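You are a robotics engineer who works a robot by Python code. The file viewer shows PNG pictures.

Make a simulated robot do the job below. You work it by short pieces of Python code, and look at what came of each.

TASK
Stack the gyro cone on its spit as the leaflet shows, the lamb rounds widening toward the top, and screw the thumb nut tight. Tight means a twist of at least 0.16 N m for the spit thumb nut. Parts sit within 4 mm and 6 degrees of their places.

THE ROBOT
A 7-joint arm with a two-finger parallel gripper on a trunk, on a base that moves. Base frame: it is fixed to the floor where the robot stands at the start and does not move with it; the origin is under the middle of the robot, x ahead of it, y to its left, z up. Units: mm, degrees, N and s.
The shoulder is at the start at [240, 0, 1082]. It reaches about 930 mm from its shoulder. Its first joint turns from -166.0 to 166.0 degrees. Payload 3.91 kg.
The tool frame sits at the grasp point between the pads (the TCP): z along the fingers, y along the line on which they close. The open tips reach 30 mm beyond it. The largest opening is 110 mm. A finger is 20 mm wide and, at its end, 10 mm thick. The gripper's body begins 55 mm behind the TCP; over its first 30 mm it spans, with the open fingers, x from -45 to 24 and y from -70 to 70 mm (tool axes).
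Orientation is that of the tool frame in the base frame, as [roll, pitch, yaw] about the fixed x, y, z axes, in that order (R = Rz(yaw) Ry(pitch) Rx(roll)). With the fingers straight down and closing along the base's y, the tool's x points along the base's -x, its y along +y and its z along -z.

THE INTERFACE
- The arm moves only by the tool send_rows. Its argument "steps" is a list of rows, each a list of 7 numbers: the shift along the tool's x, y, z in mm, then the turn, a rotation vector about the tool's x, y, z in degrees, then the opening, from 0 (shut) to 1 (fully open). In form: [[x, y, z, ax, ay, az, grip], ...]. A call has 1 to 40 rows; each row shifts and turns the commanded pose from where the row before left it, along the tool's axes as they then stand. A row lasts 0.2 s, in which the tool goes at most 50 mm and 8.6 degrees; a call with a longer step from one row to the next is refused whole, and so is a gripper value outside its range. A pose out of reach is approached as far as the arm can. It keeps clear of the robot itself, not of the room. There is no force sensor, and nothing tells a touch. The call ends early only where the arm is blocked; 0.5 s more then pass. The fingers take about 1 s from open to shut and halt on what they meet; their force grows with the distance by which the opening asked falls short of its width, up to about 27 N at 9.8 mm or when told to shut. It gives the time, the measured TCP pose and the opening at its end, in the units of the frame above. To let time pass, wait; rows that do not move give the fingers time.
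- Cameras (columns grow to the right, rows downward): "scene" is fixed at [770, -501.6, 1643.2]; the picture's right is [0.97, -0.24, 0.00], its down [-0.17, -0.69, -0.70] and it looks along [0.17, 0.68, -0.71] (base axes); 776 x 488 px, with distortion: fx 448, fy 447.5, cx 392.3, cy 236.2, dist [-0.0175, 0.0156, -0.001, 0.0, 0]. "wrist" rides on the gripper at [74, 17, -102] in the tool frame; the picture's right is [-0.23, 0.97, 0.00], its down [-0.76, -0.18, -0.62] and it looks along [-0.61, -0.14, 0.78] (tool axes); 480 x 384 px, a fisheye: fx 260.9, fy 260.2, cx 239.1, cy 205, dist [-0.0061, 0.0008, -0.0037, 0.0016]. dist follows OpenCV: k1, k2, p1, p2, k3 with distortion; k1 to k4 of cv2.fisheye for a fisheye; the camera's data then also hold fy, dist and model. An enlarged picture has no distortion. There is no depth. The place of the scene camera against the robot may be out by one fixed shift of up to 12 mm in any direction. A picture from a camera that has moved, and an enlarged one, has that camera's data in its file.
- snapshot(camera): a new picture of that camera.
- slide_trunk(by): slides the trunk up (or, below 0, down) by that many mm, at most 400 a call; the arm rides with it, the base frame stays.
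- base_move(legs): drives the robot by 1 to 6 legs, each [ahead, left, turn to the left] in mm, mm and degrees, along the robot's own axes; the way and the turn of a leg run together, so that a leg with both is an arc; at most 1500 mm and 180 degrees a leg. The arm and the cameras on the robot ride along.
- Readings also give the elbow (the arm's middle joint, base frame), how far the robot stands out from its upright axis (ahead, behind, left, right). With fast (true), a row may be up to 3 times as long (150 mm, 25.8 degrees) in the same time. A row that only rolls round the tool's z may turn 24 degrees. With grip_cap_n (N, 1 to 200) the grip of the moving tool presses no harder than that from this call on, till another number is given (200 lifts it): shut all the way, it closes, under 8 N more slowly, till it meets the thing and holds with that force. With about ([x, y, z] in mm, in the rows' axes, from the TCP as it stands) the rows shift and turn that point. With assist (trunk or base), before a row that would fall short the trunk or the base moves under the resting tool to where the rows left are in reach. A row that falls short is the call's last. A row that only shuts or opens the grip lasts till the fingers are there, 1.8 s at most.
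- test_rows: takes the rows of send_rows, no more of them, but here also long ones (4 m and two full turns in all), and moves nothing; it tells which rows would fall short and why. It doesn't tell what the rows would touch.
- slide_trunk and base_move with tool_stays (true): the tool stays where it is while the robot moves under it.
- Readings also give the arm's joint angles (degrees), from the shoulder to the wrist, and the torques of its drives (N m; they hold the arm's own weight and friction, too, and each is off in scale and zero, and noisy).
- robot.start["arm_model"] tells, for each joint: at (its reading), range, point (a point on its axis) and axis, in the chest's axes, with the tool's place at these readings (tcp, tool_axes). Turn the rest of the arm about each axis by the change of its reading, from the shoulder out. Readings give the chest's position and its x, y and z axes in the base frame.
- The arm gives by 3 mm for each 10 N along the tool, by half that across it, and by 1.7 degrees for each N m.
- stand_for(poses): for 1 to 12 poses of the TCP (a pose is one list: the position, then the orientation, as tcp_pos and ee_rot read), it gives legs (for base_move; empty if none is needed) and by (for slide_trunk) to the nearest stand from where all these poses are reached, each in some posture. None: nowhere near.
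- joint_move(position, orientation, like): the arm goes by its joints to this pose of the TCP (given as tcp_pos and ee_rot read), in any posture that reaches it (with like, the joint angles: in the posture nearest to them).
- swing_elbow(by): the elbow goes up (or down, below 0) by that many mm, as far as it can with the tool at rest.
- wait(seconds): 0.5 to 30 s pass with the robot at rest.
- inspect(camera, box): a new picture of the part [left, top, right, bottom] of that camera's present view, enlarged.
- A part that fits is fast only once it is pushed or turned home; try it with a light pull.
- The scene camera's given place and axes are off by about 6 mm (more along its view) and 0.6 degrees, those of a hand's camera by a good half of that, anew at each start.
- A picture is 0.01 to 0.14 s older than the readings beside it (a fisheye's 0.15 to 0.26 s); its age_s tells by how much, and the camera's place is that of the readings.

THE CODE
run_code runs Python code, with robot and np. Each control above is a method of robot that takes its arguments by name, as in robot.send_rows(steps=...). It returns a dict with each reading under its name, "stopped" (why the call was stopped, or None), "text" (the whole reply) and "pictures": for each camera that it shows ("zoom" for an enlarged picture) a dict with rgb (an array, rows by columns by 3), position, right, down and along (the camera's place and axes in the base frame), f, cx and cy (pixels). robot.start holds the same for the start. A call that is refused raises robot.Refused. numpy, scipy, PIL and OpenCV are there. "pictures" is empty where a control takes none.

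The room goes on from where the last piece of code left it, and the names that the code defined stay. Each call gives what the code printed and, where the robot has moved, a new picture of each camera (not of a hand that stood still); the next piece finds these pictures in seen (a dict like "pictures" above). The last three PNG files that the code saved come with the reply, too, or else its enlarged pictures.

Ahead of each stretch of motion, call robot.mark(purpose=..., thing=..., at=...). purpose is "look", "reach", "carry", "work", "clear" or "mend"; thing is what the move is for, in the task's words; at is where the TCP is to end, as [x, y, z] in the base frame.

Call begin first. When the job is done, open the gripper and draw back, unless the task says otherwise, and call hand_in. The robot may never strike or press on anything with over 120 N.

Request:
begin()

```text
The code runs in /workdir/runs/start0.
t: 0.0
tcp_pos: [599.6, -210.8, 1109.4]
ee_rot: [179.9, 0.0, -180.0]
opening: 109.9
joint angles: [-24.8, 101.1, 61.8, 108.6, 69.1, 112.2, 89.2]
joint torques: [0.82, 10.17, -8.88, -1.88, -0.01, -0.05, -0.04]
elbow: [569.1, 118.7, 1166.3]
trunk travel left (down, up): [-597.0, 86.0]
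robot x, y, heading: [-2.0, 0.9, -0.0]
stands out: [662.0, 340.0, 340.0, 340.0]
chest position: [139.9, -0.9, 1082.8]
chest axes: [[1.0, 0.0, 0.0], [0.0, 1.0, 0.0], [0.0, 0.0, 1.0]]
at 0 s; pictures: scene, wrist
```

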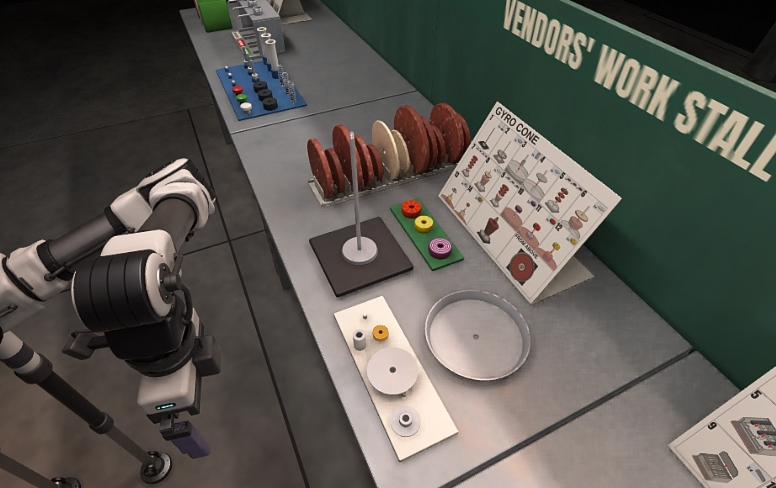

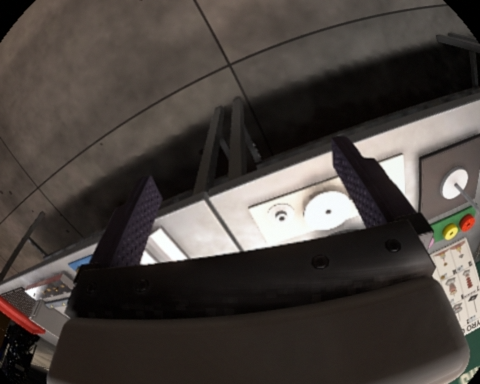

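```python
import numpy as np, cv2
from PIL import Image
print(robot.start.keys())
print(robot.start['arm_model'])
for k,v in robot.start['pictures'].items():
    print(k,{a:b for a,b in v.items() if a!='rgb'})
r=robot.inspect(camera='scene',box=[430,90,630,310])
print({a:b for a,b in r['pictures']['zoom'].items() if a!='rgb'}, r['pictures']['zoom']['rgb'].shape)
print(r['text'])
```

```text
dict_keys(['stopped', 'text', 't', 'tcp_pos', 'ee_rot', 'opening', 'joint angles', 'joint torques', 'elbow', 'trunk travel left (down, up)', 'robot x, y, heading', 'stands out', 'chest position', 'chest axes', 'pictures', 'arm_model'])
{'at': [-24.76, 101.11, 61.79, 108.58, 69.09, 112.21, 89.25], 'range': [[-164.0, 164.0], [-66.0, 124.0], [-147.0, 147.0], [2.0, 147.0], [-164.0, 164.0], [-115.0, 115.0], [-172.0, 172.0]], 'point': [[100.0, 0.0, 100.0], [100.0, 0.0, 0.0], [196.2, 44.4, 20.8], [430.9, 118.4, 85.7], [462.5, 16.1, 141.0], [459.4, -210.5, 233.5], [459.4, -210.5, 163.5]], 'axis': [[0.0, 0.0, -1.0], [0.4189, -0.908, 0.0], [0.891, 0.411, 0.1927], [0.3522, -0.358, -0.8647], [-0.0124, -0.9256, 0.3782], [0.9999, -0.0134, 0.0], [0.0, -0.0002, -1.0]], 'slides': [False, False, False, False, False, False, False], 'tcp': [459.4, -210.5, 28.5], 'tool_axes': [[-1.0, 0.0003, 0.0], [0.0003, 1.0, -0.0002], [0.0, -0.0002, -1.0]]}
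scene {'position': array([ 770. , -501.6, 1643.2]), 'right': array([ 0.9708, -0.2399,  0.    ]), 'down': array([-0.1712, -0.6927, -0.7006]), 'along': array([ 0.1681,  0.6802, -0.7135]), 'f': 448.0, 'cx': 392.3, 'cy': 236.2, 'fy': 447.5, 'dist': array([-0.0175,  0.0156, -0.001 ,  0.    ,  0.    ]), 'model': 'radial', 'age_s': 0.093}
wrist {'position': array([ 527.1, -194. , 1212.7]), 'right': array([0.2277, 0.9737, 0.0012]), 'down': array([ 0.7605, -0.1786,  0.6241]), 'along': array([ 0.608 , -0.1412, -0.7813]), 'f': 260.9, 'cx': 239.1, 'cy': 205.0, 'fy': 260.2, 'dist': array([-0.0061,  0.0008, -0.0037,  0.0016]), 'model': 'fisheye', 'age_s': 0.208}
{'position': array([ 770. , -501.6, 1643.2]), 'right': array([ 0.9708, -0.2399,  0.    ]), 'down': array([-0.1712, -0.6927, -0.7006]), 'along': array([ 0.1681,  0.6802, -0.7135]), 'f': 987.6, 'cx': 83.2, 'cy': 323.4, 'age_s': 0.093} (487, 776, 3)
2.20 times; it has an f, cx and cy of its own
at 0 s; pictures: 002_zoom.png
```

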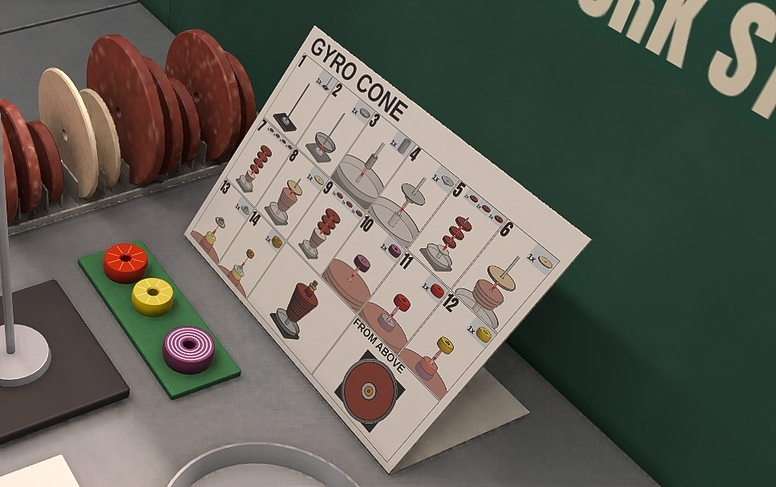

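```python
SC=robot.start['pictures']['scene']
def camR(c): return np.array([c['right'],c['down'],c['along']],float)
def proj(c,P):
    P=np.atleast_2d(np.array(P,float))
    q=(P-c['position'])@camR(c).T
    x=q[:,0]/q[:,2]; y=q[:,1]/q[:,2]
    m=c.get('model')
    fy=c.get('fy',c['f'])
    if m=='radial':
        k1,k2,p1,p2,k3=c['dist']; r2=x*x+y*y
        s=1+k1*r2+k2*r2**2+k3*r2**3
        x,y=x*s+2*p1*x*y+p2*(r2+2*x*x), y*s+p1*(r2+2*y*y)+2*p2*x*y
    elif m=='fisheye':
        k=c['dist']; rr=np.hypot(q[:,0],q[:,1]); th=np.arctan2(rr,q[:,2])
        td=th*(1+k[0]*th**2+k[1]*th**4+k[2]*th**6+k[3]*th**8)
        x=q[:,0]/np.maximum(rr,1e-9)*td; y=q[:,1]/np.maximum(rr,1e-9)*td
    return np.stack([c['cx']+c['f']*x,c['cy']+fy*y],1)
def ray(c,uv):
    uv=np.atleast_2d(np.array(uv,float))
    fy=c.get('fy',c['f'])
    x=(uv[:,0]-c['cx'])/c['f']; y=(uv[:,1]-c['cy'])/fy
    m=c.get('model')
    if m=='radial':
        K=np.eye(3)
        p=cv2.undistortPoints(np.stack([x,y],1).reshape(-1,1,2),K,np.array(c['dist'],float)).reshape(-1,2)
        d=np.c_[p,np.ones(len(p))]
    elif m=='fisheye':
        k=c['dist']; td=np.hypot(x,y); th=td.copy()
        for i in range(20):
            th=td/(1+k[0]*th**2+k[1]*th**4+k[2]*th**6+k[3]*th**8)
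        s=np.sin(th)/np.maximum(td,1e-9)
        d=np.stack([x*s,y*s,np.cos(th)],1)
    else:
        d=np.stack([x,y,np.ones_like(x)],1)
    d=d@camR(c)
    return d/np.linalg.norm(d,axis=1,keepdims=True)
def onz(c,uv,z):
    d=ray(c,uv); t=(z-c['position'][2])/d[:,2]
    return c['position']+d*t[:,None]
def zoom(box,cam='scene'):
    return robot.inspect(camera=cam,box=[int(b) for b in box])['pictures']['zoom']
def save(im,name): Image.fromarray(np.ascontiguousarray(im)).save(name)
def mosaic(box,S=6,cam='scene'):
    # undistorted pinhole mosaic
    x0,y0,x1,y1=box
    f=SC['f']*S
    W=int((x1-x0)*S);H=int((y1-y0)*S)
    c={k:SC[k] for k in ['position','right','down','along']}
    c.update(f=f,cx=(SC['cx']-x0)*S,cy=(SC['cy']-y0)*S)
    out=np.zeros((H,W,3),np.uint8)
    U,V=np.meshgrid(np.arange(W),np.arange(H))
    X=(U-c['cx'])/f;Y=(V-c['cy'])/f
    for ty in np.arange(y0-3,y1,72):
        for tx in np.arange(x0-3,x1,120):
            bx=min(max(tx,0),776-129);by=min(max(ty,0),488-81)
            z=zoom([bx,by,bx+129,by+81])
            u=(X*z['f']+z['cx']).astype(np.float32);v=(Y*z['f']+z['cy']).astype(np.float32)
            h,w=z['rgb'].shape[:2]
            m=(u>1)&(u<w-2)&(v>1)&(v<h-2)
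            im=cv2.remap(z['rgb'],u,v,cv2.INTER_CUBIC)
            out[m]=im[m]
    c['rgb']=out
    return c
LM=mosaic([430,95,630,310])
save(LM['rgb'],'leaf_m.png')
```

```text
at 0 s; pictures: leaf_m.png
```

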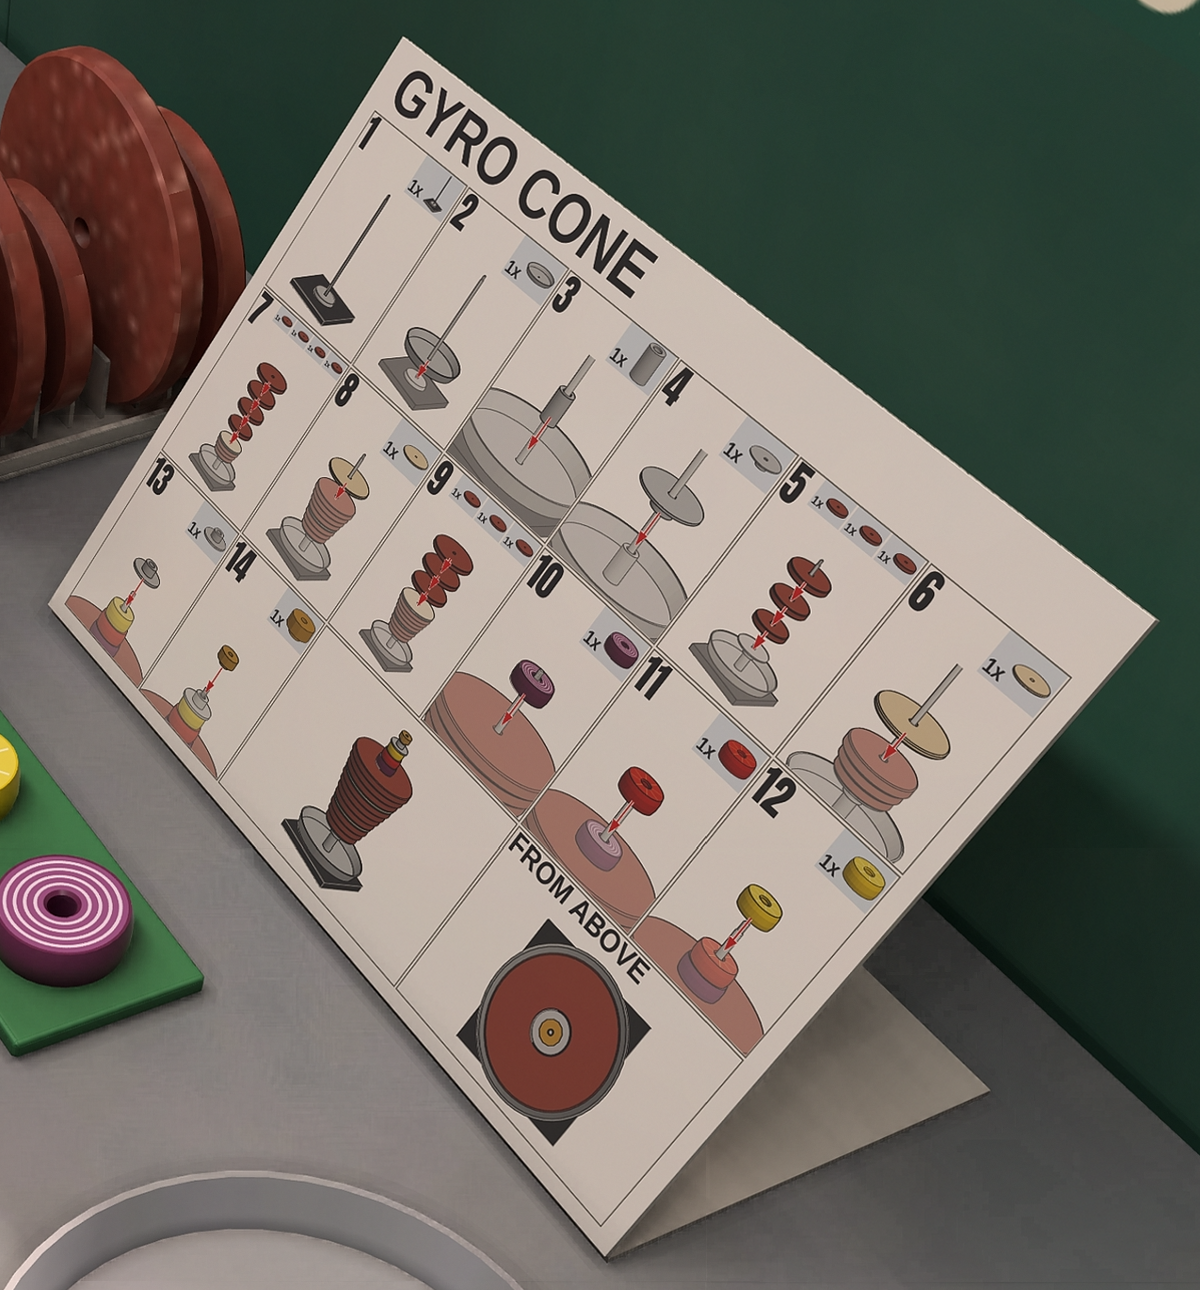

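```python
src=np.float32([[403,38],[1158,621],[607,1257],[48,605]])
W,H=2000,1500
Hm=cv2.getPerspectiveTransform(src,np.float32([[0,0],[W,0],[W,H],[0,H]]))
L=cv2.warpPerspective(LM['rgb'],Hm,(W,H),flags=cv2.INTER_CUBIC)
save(L,'leaf.png')
RM=mosaic([295,90,485,215]); save(RM['rgb'],'rack.png')
PM=mosaic([320,280,540,470]); save(PM['rgb'],'parts.png')
```

```text
at 0 s; pictures: leaf.png, rack.png, parts.png
```

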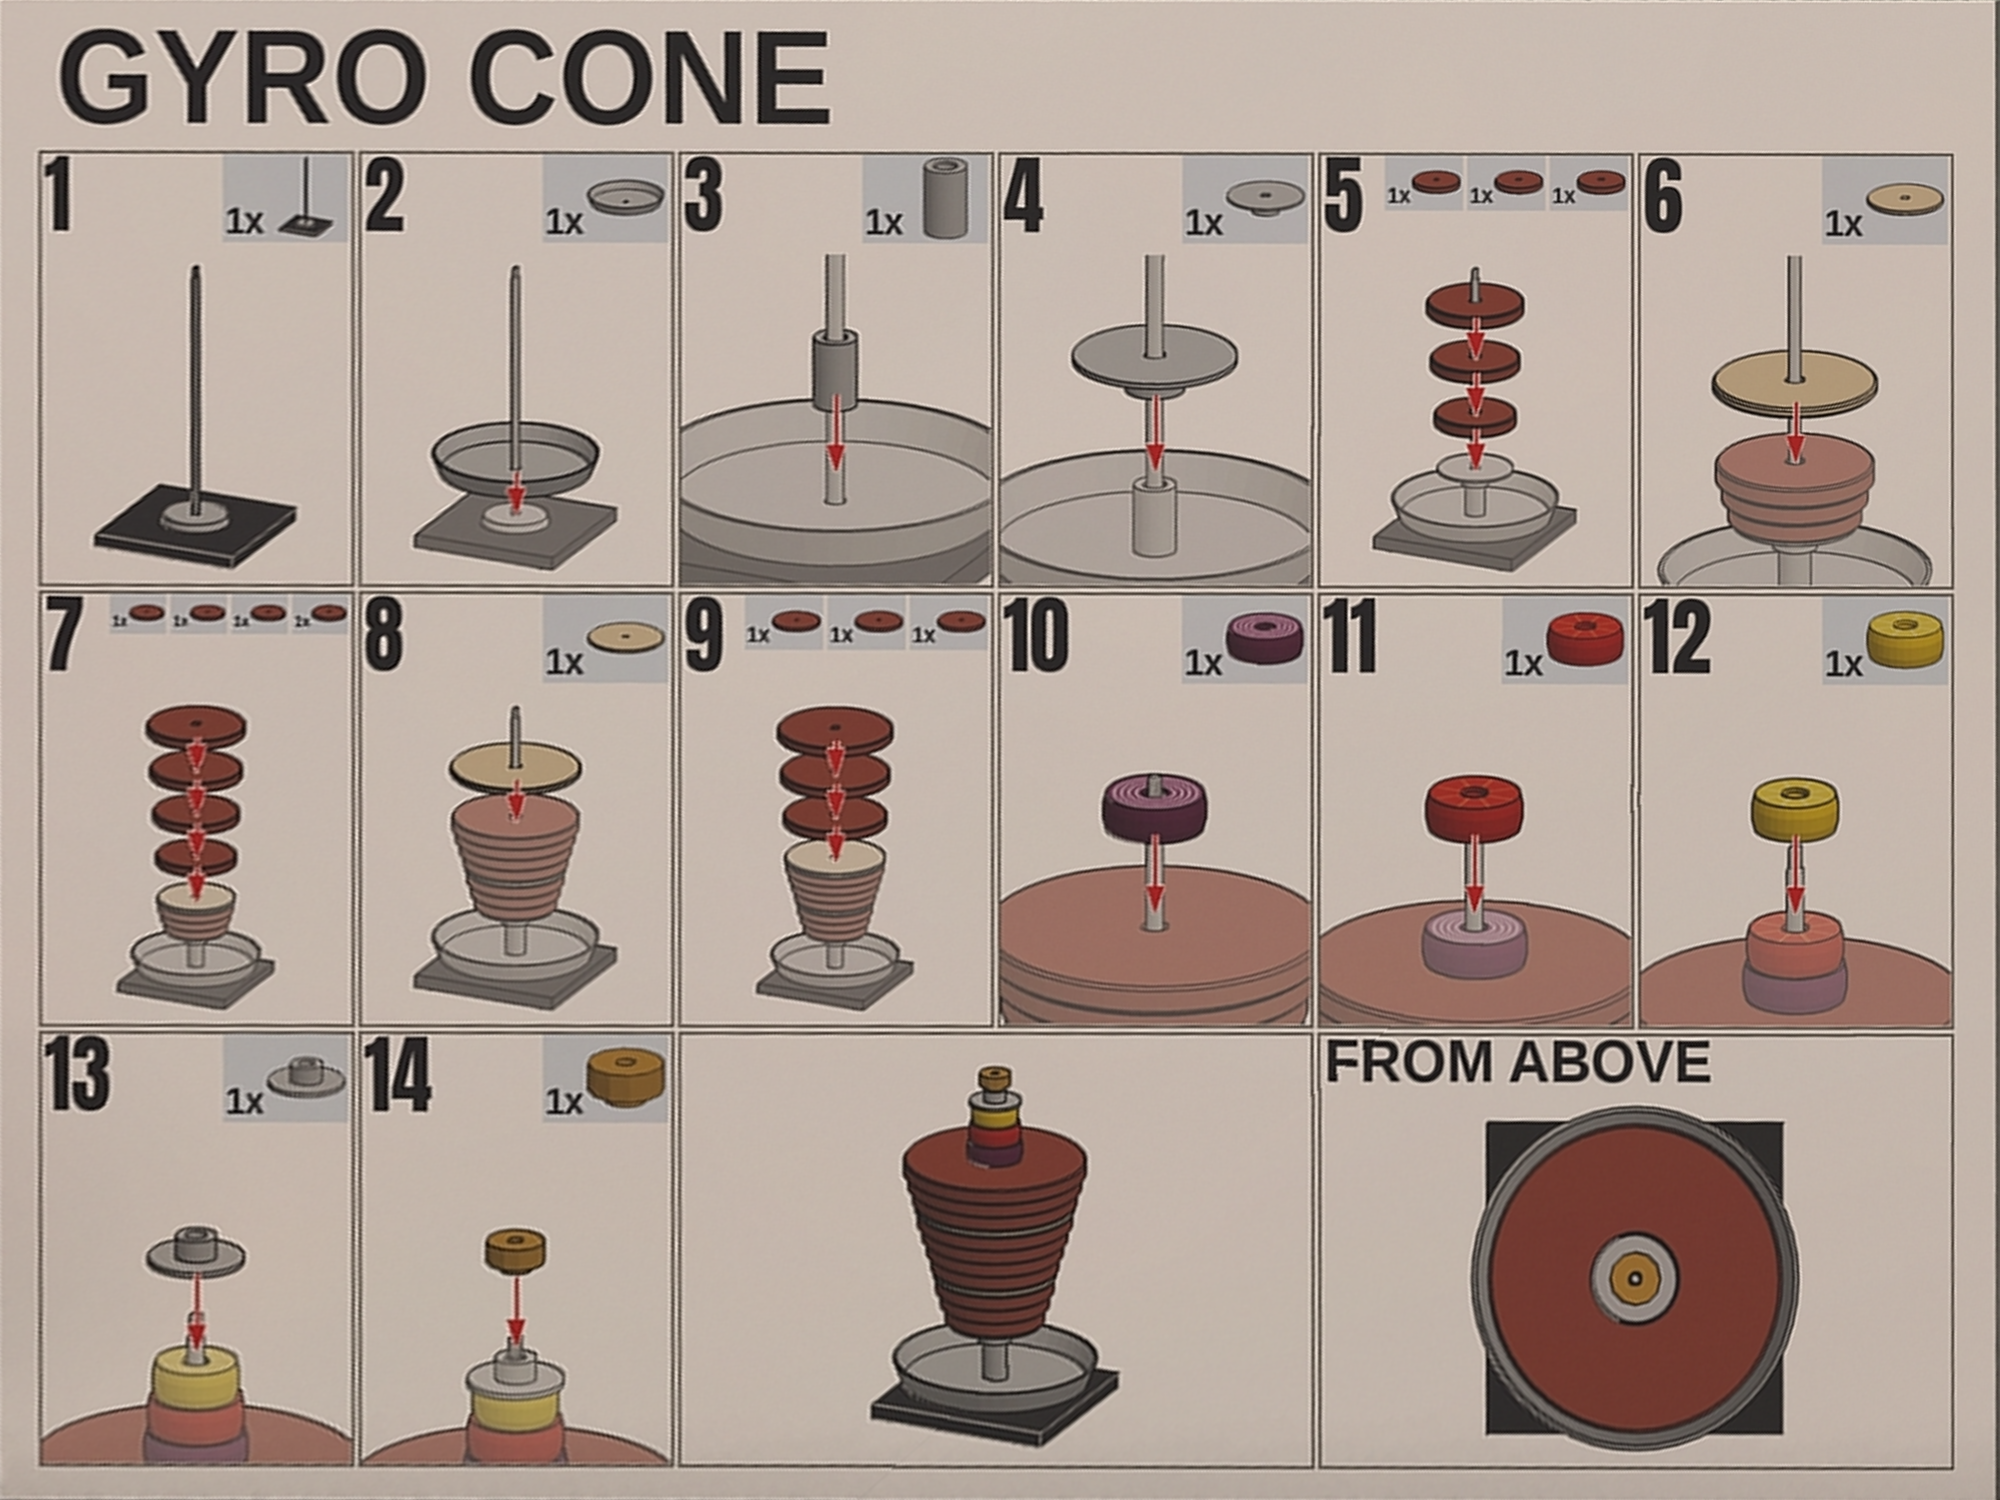

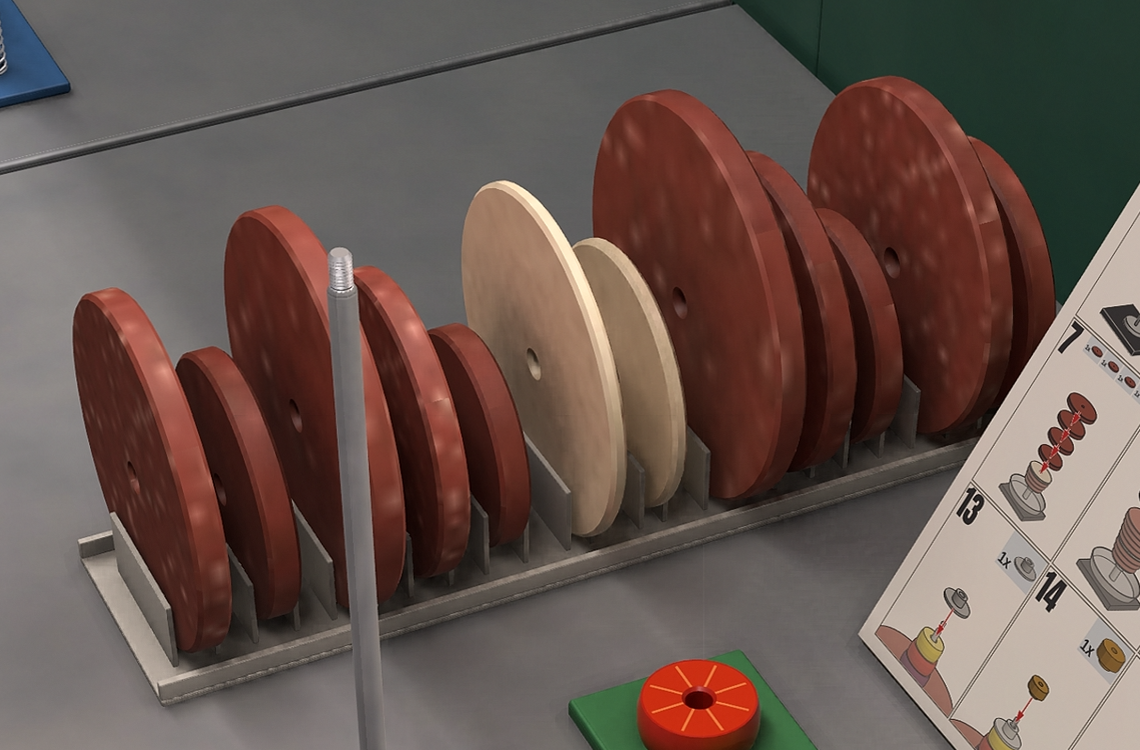

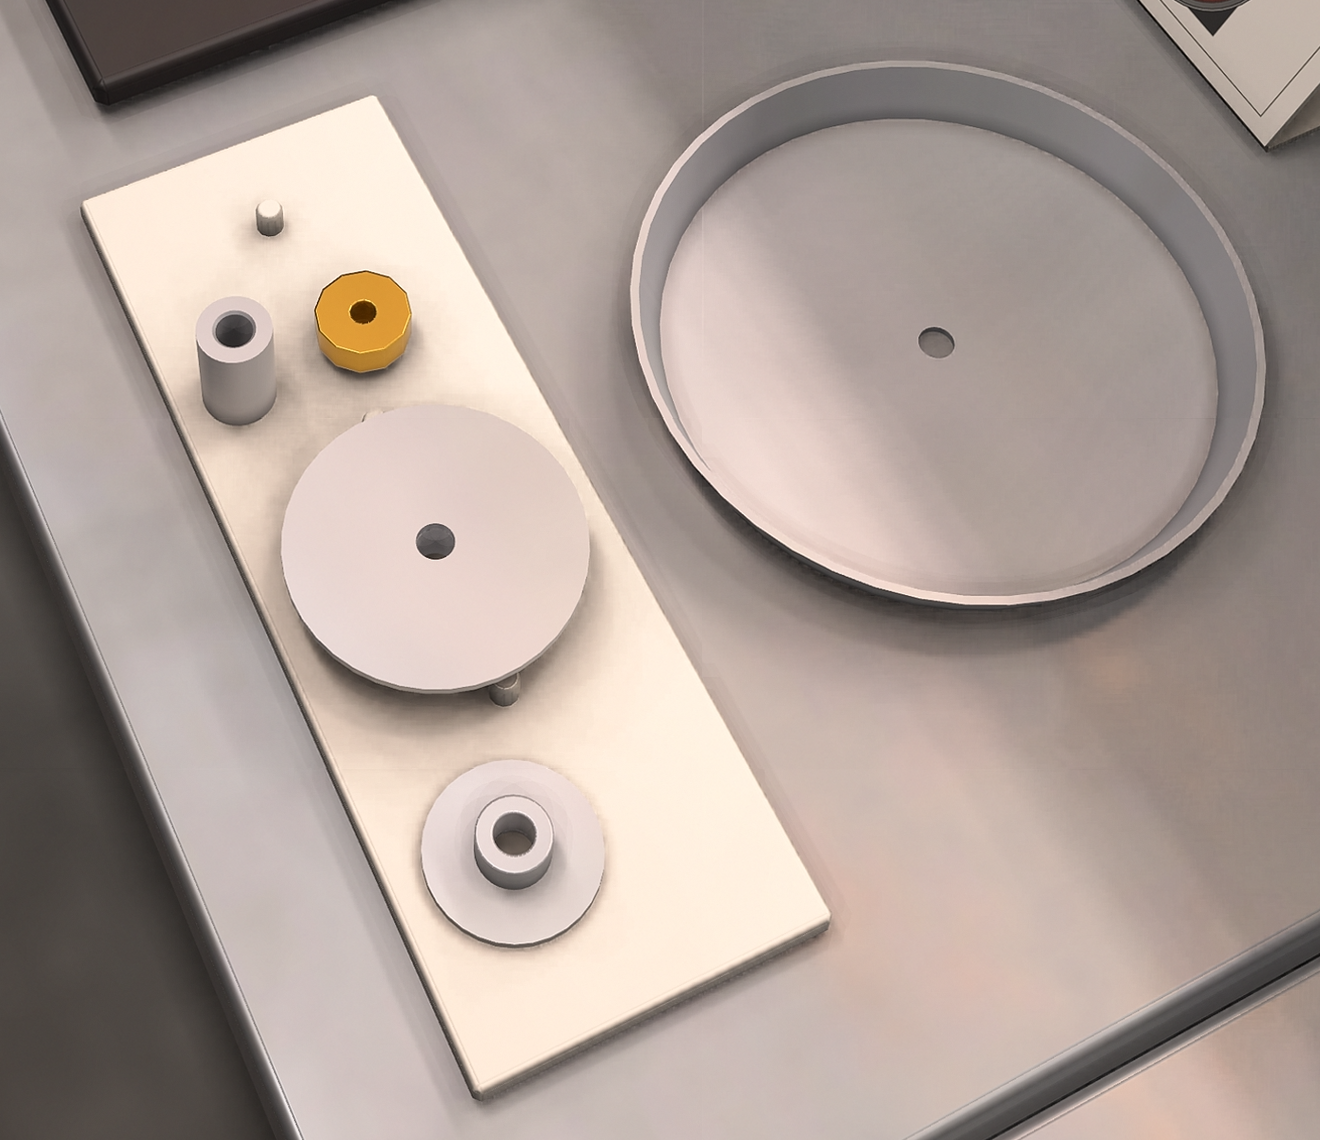

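```python
SM=mosaic([295,120,475,305]); save(SM['rgb'],'spit.png')
z=zoom([230,120,480,290],'wrist'); save(z['rgb'],'w.png'); W0=z
print({a:b for a,b in z.items() if a!='rgb'})
GM=mosaic([50,200,260,480],S=4); save(GM['rgb'],'grip.png')
```

```text
{'position': array([ 527.1, -194. , 1212.7]), 'right': array([0.2277, 0.9737, 0.0012]), 'down': array([ 0.7605, -0.1786,  0.6241]), 'along': array([ 0.608 , -0.1412, -0.7813]), 'f': 328.4, 'cx': 11.6, 'cy': 239.8, 'age_s': 0.208}
at 0 s; pictures: spit.png, w.png, grip.png
```

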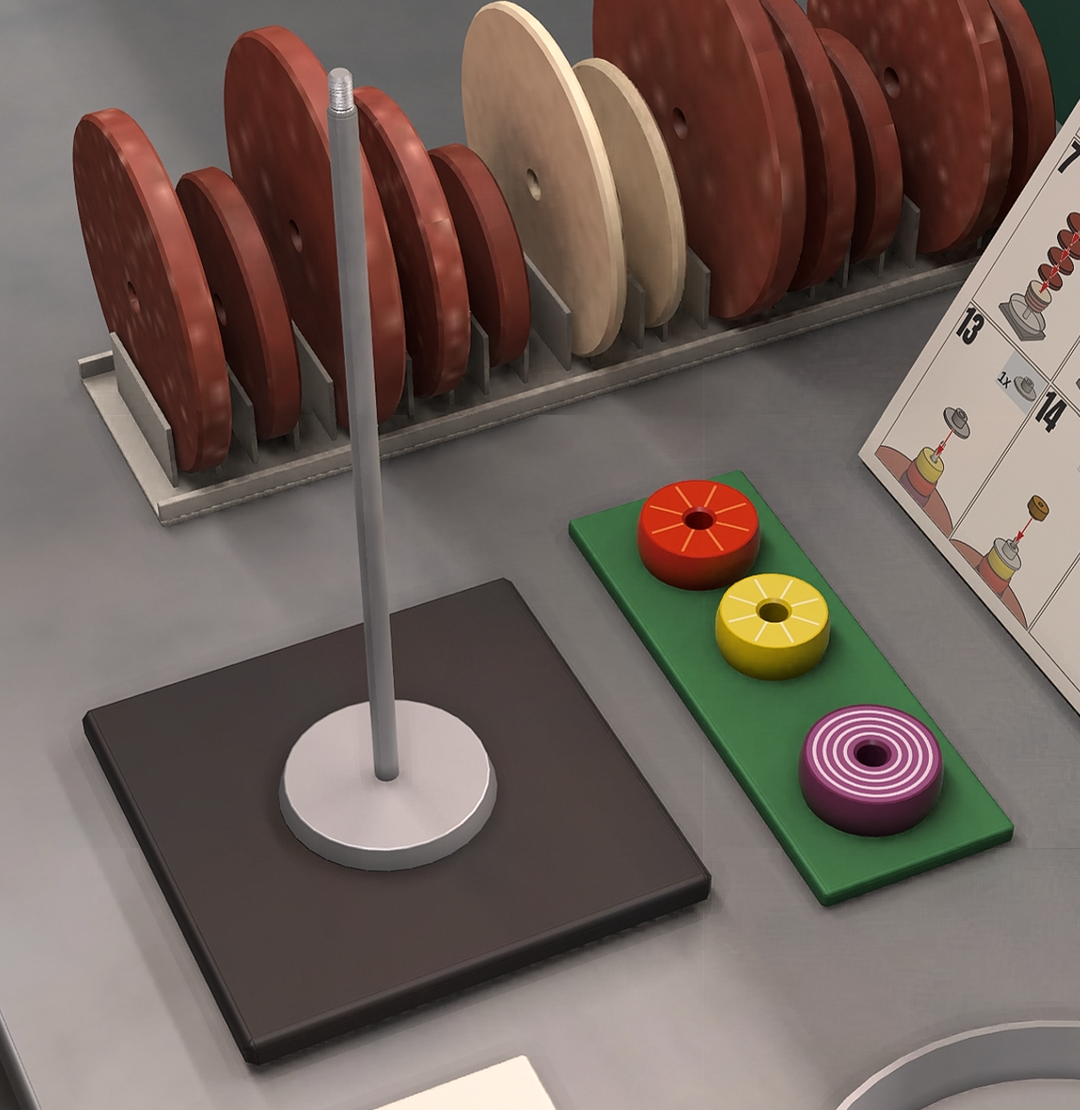

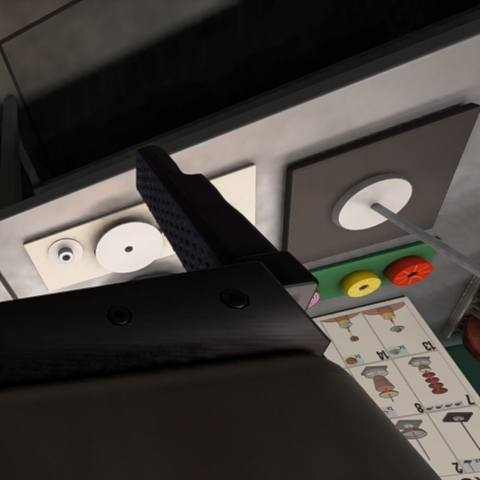

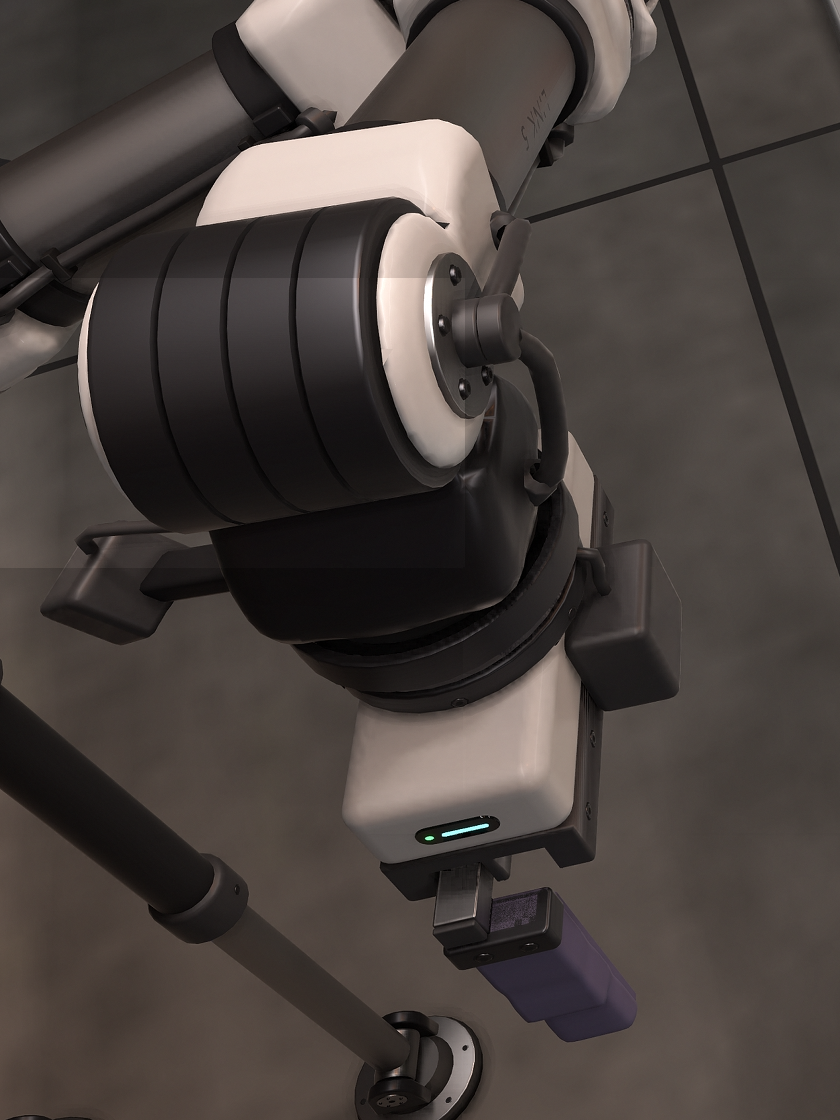

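```python
W1=zoom([400,135,480,245],'wrist'); save(cv2.resize(W1['rgb'],None,fx=2,fy=2,interpolation=cv2.INTER_CUBIC),'w1.png')
W2=zoom([245,170,365,255],'wrist'); save(cv2.resize(W2['rgb'],None,fx=2,fy=2,interpolation=cv2.INTER_CUBIC),'w2.png')
for z in (W1,W2): print({a:b for a,b in z.items() if a!='rgb'},z['rgb'].shape)
```

```text
{'position': array([ 527.1, -194. , 1212.7]), 'right': array([0.2277, 0.9737, 0.0012]), 'down': array([ 0.7605, -0.1786,  0.6241]), 'along': array([ 0.608 , -0.1412, -0.7813]), 'f': 701.8, 'cx': -499.9, 'cy': 303.3, 'age_s': 0.208} (480, 480, 3)
{'position': array([ 527.1, -194. , 1212.7]), 'right': array([0.2277, 0.9737, 0.0012]), 'down': array([ 0.7605, -0.1786,  0.6241]), 'along': array([ 0.608 , -0.1412, -0.7813]), 'f': 941.9, 'cx': -21.5, 'cy': 209.3, 'age_s': 0.208} (480, 480, 3)
at 0 s; pictures: w1.png, w2.png
```

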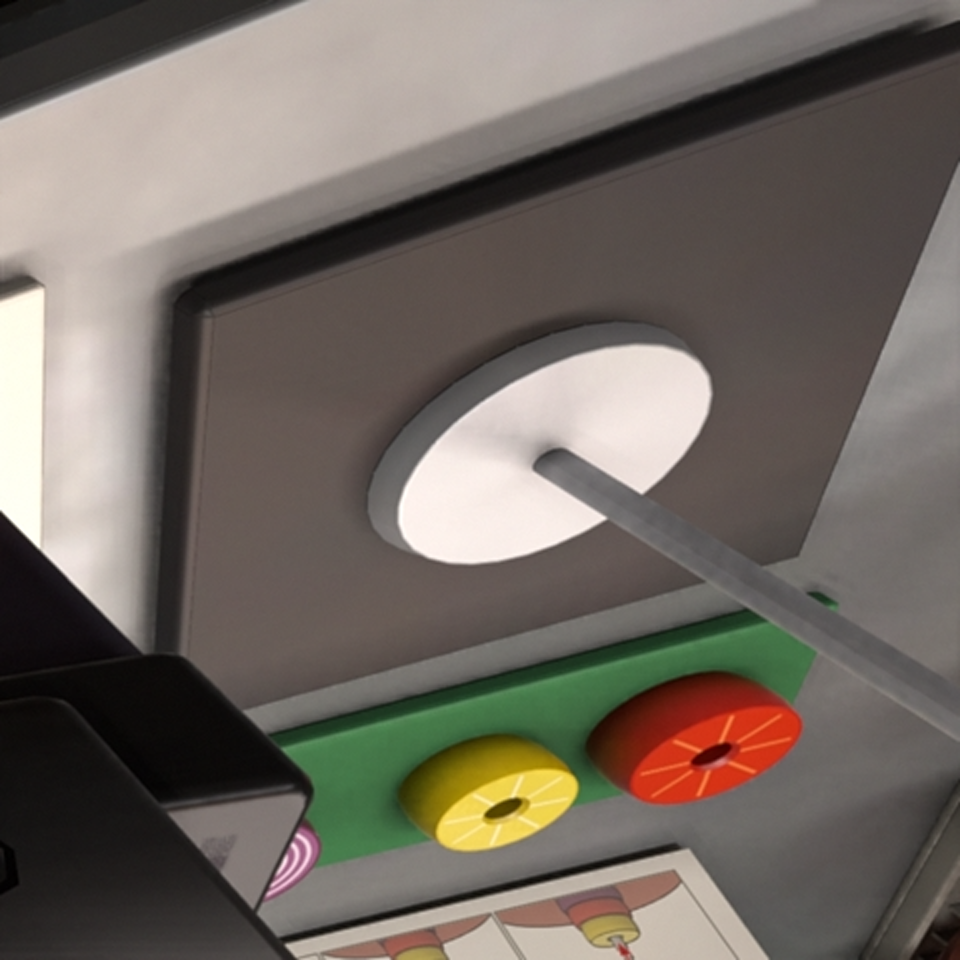

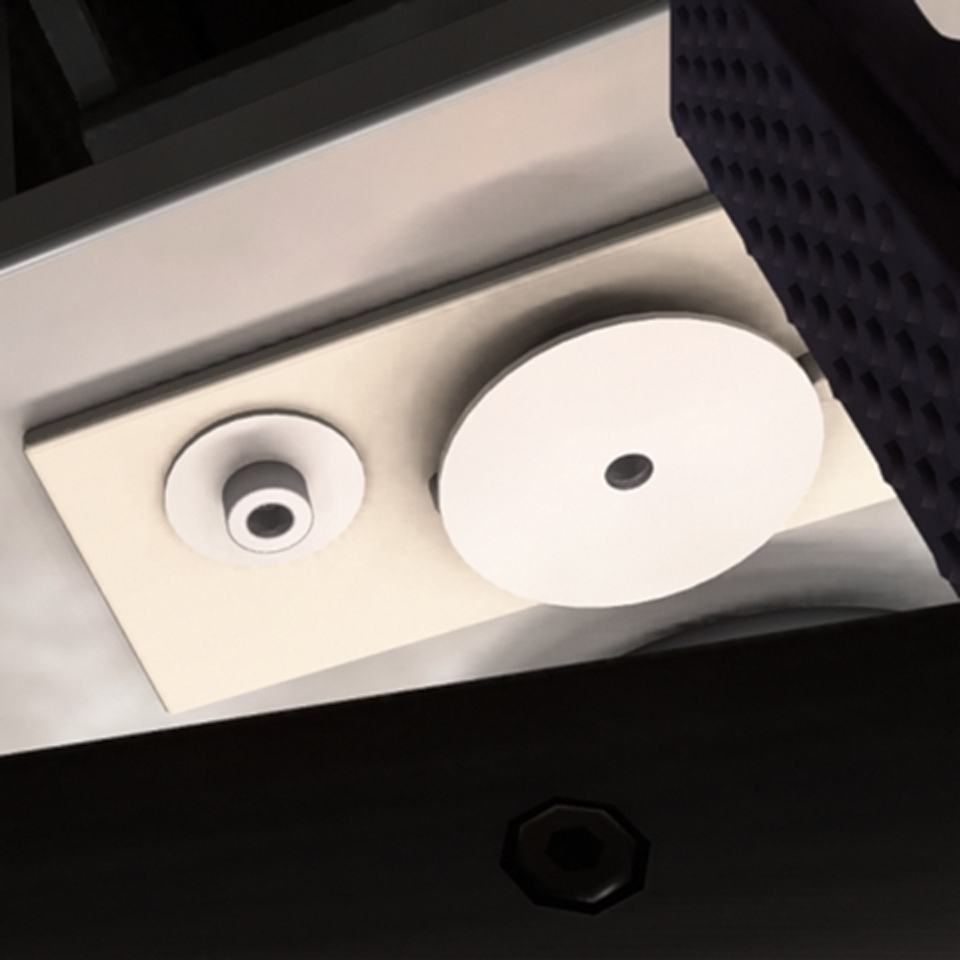

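```python
def tri(obs):
    A=np.zeros((3,3));b=np.zeros(3)
    rs=[]
    for c,uv in obs:
        d=ray(c,uv)[0]; M=np.eye(3)-np.outer(d,d); A+=M; b+=M@c['position']; rs.append((M,c['position']))
    P=np.linalg.solve(A,b)
    return P,[round(float(np.linalg.norm(M@(P-o))),1) for M,o in rs]
np.set_printoptions(precision=2,suppress=True,linewidth=160)
h=lambda u,v:((u-.5)/2,(v-.5)/2)
pts={'spitfoot':[(SM,(386,773)),(W1,h(552,461))],
'tomato':[(SM,(699,518)),(W1,h(713,755))],
'lemon':[(SM,(773,610)),(W1,h(505,809))],
'basecornerFR':[(SM,(506,580)),(W1,h(800,555))],
'greenNL':[(SM,(570,524)),(W1,h(835,603))],
'washer':[(PM,(514,833)),(W2,h(270,520))],
'plate':[(PM,(435,541)),(W2,h(629,471))],
'boardc':[(PM,(829,916)),(W2,h(171,712))],
'boardc2':[(PM,(479,1089)),(W2,h(26,446))],
'leafc':[(LM,(48,605)),(W1,h(685,848))],
}
for k,o in pts.items(): print(k,*tri(o))
```

```text
spitfoot [870.78 231.16 843.14] [5.5, 5.5]
tomato [1036.99  354.23  838.58] [5.8, 5.8]
lemon [1051.5   289.15  839.05] [5.5, 5.5]
basecornerFR [946.54 347.11 828.47] [5.1, 5.1]
greenNL [985.43 386.11 818.63] [5.7, 5.7]
washer [ 872.13 -187.72  837.79] [1.1, 1.1]
plate [870.76 -94.98 844.83] [2.3, 2.3]
boardc [ 959.85 -227.07  819.6 ] [0.8, 0.8]
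boardc2 [ 845.76 -248.81  820.51] [0.3, 0.3]
leafc [1129.6   404.82  814.93] [5.7, 5.7]
at 0 s; pictures: none, as the robot has not moved
```

```python
T=815
def show(n,c,uvs,z): print(n, onz(c,uvs,z).round(1).tolist())
show('base top',SM,[(85,716),(506,580),(709,878),(250,1050)],T+14)
show('boss',SM,[(386,773),(285,773),(489,773)],T+28)
f=onz(SM,[(386,773)],T+28)[0]
def height(c,uv,xy):
    d=ray(c,uv)[0]; o=c['position']; t=np.dot(np.array(xy[:2])-o[:2],d[:2])/np.dot(d[:2],d[:2]); return o+t*d
print('tip',height(SM,(340,74),f),'shoulder',height(SM,(342,112),f))
show('rod',SM,[(328,115),(356,115)],height(SM,(342,112),f)[2])
show('thr',SM,[(329,85),(352,85)],height(SM,(342,85),f)[2])
show('pan rim',PM,[(631,300),(1266,370),(905,61),(985,605)],T+28)
show('pan hole',PM,[(936,342),(919,342),(954,342)],T+3)
show('spacer',PM,[(235,328),(196,328),(274,328),(216,328),(255,328)],T+45)
show('spacerb',PM,[(239,392)],T+6)
show('nut',PM,[(363,311),(315,311),(411,311)],T+26)
show('plate',PM,[(435,541),(281,541),(589,541),(416,541),(455,541)],T+30)
show('washer',PM,[(514,833),(475,833),(553,833),(492,833),(536,833)],T+23)
show('washerf',PM,[(421,851),(605,851)],T+9)
show('tomato',SM,[(699,518),(641,518),(757,518),(684,518),(714,518)],T+24)
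show('lemon',SM,[(773,610),(718,610),(828,610)],T+24)
show('onion',SM,[(872,753),(805,753),(939,753)],T+24)
show('rack',RM,[(80,557),(163,705),(965,462)],T)
show('leaf',LM,[(48,605),(607,1257),(988,1090)],T)
show('tableedge',SC,[(380,488),(232,133),(180,10)],T)
show('wall',SC,[(460,150),(700,352)],T)
```

```text
base top [[755.0, 314.3, 829.0], [945.8, 353.6, 829.0], [986.0, 164.7, 829.0], [795.3, 124.2, 829.0]]
boss [[870.2, 238.6, 843.0], [830.4, 248.5, 843.0], [910.8, 228.6, 843.0]]
tip [ 872.71  238.3  1170.49] shoulder [ 872.45  238.34 1156.34]
rod [[867.8, 237.7, 1156.3], [876.5, 235.6, 1156.3]]
thr [[869.0, 239.2, 1166.4], [876.2, 237.5, 1166.4]]
pan rim [[959.3, -20.1, 843.0], [1160.2, -98.2, 843.0], [1088.6, 54.7, 843.0], [1035.6, -154.7, 843.0]]
pan hole [[1064.6, -47.4, 818.0], [1058.7, -45.9, 818.0], [1070.7, -48.9, 818.0]]
spacer [[823.0, -8.9, 860.0], [810.3, -5.8, 860.0], [835.7, -12.1, 860.0], [816.8, -7.4, 860.0], [829.5, -10.5, 860.0]]
spacerb [[822.1, -9.8, 821.0]]
nut [[868.5, -0.9, 841.0], [852.4, 3.1, 841.0], [884.6, -4.9, 841.0]]
plate [[871.5, -92.6, 845.0], [823.4, -80.7, 845.0], [919.6, -104.5, 845.0], [865.5, -91.1, 845.0], [877.7, -94.1, 845.0]]
washer [[872.6, -186.8, 838.0], [861.2, -184.0, 838.0], [883.9, -189.6, 838.0], [866.2, -185.2, 838.0], [879.0, -188.3, 838.0]]
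washerf [[845.5, -179.8, 824.0], [899.8, -193.2, 824.0]]
tomato [[1036.7, 362.1, 839.0], [1011.4, 368.3, 839.0], [1061.9, 355.8, 839.0], [1030.2, 363.7, 839.0], [1043.2, 360.5, 839.0]]
lemon [[1051.7, 296.8, 839.0], [1028.6, 302.5, 839.0], [1074.8, 291.1, 839.0]]
onion [[1066.7, 205.5, 839.0], [1040.0, 212.1, 839.0], [1093.5, 198.9, 839.0]]
rack [[778.6, 560.1, 815.0], [803.6, 442.4, 815.0], [1224.6, 529.0, 815.0]]
leaf [[1129.8, 412.9, 815.0], [1217.2, 3.4, 815.0], [1400.3, 41.4, 815.0]]
tableedge [[803.1, -281.6, 815.0], [559.1, 888.8, 815.0], [291.8, 2145.7, 815.0]]
wall [[1268.0, 611.3, 815.0], [1503.7, -193.0, 815.0]]
at 0 s; pictures: none, as the robot has not moved
```

```python
a=np.radians(11.65); U=np.array([np.cos(a),np.sin(a),0]); V=np.array([-np.sin(a),np.cos(a),0]); Z=np.array([0,0,1.])
R0=np.array([791.1,501.2,0])
def onplane(c,uv,P,n):
    d=ray(c,uv); t=((P-c['position'])@n)/(d@n); return c['position']+d*t[:,None]
for n,uv in dict(d1=(131,476),d2=(220,490),d3=(295,416),d6=(533,364),d8=(680,302),d11=(891,262)).items():
    p=onplane(RM,uv,R0,V)[0]; print(n,(p-R0)@U,p[2]-T)
big=cv2.resize(RM['rgb'][60:720,50:620],None,fx=2.4,fy=2.4,interpolation=cv2.INTER_CUBIC)
g=lambda im,ga=0.7:(255*(im/255.)**ga).astype(np.uint8)
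save(g(big),'r1.png')
big=cv2.resize(RM['rgb'][50:600,540:1100],None,fx=2.4,fy=2.4,interpolation=cv2.INTER_CUBIC)
save(g(big,.6),'r2.png')
GM=mosaic([145,385,230,470],S=6); save(g(cv2.resize(GM['rgb'],None,fx=2,fy=2,interpolation=cv2.INTER_CUBIC),.6),'grip.png')
```

```text
d1 16.002300841898116 84.74976251317412
d2 56.68153544358635 63.467812714444676
d3 96.3572851990995 92.89612267872894
d6 217.09436607031458 85.49715500447678
d8 295.3239101962436 97.8568175549982
d11 413.50720329209236 87.56550623126861
at 0 s; pictures: r1.png, r2.png, grip.png
```

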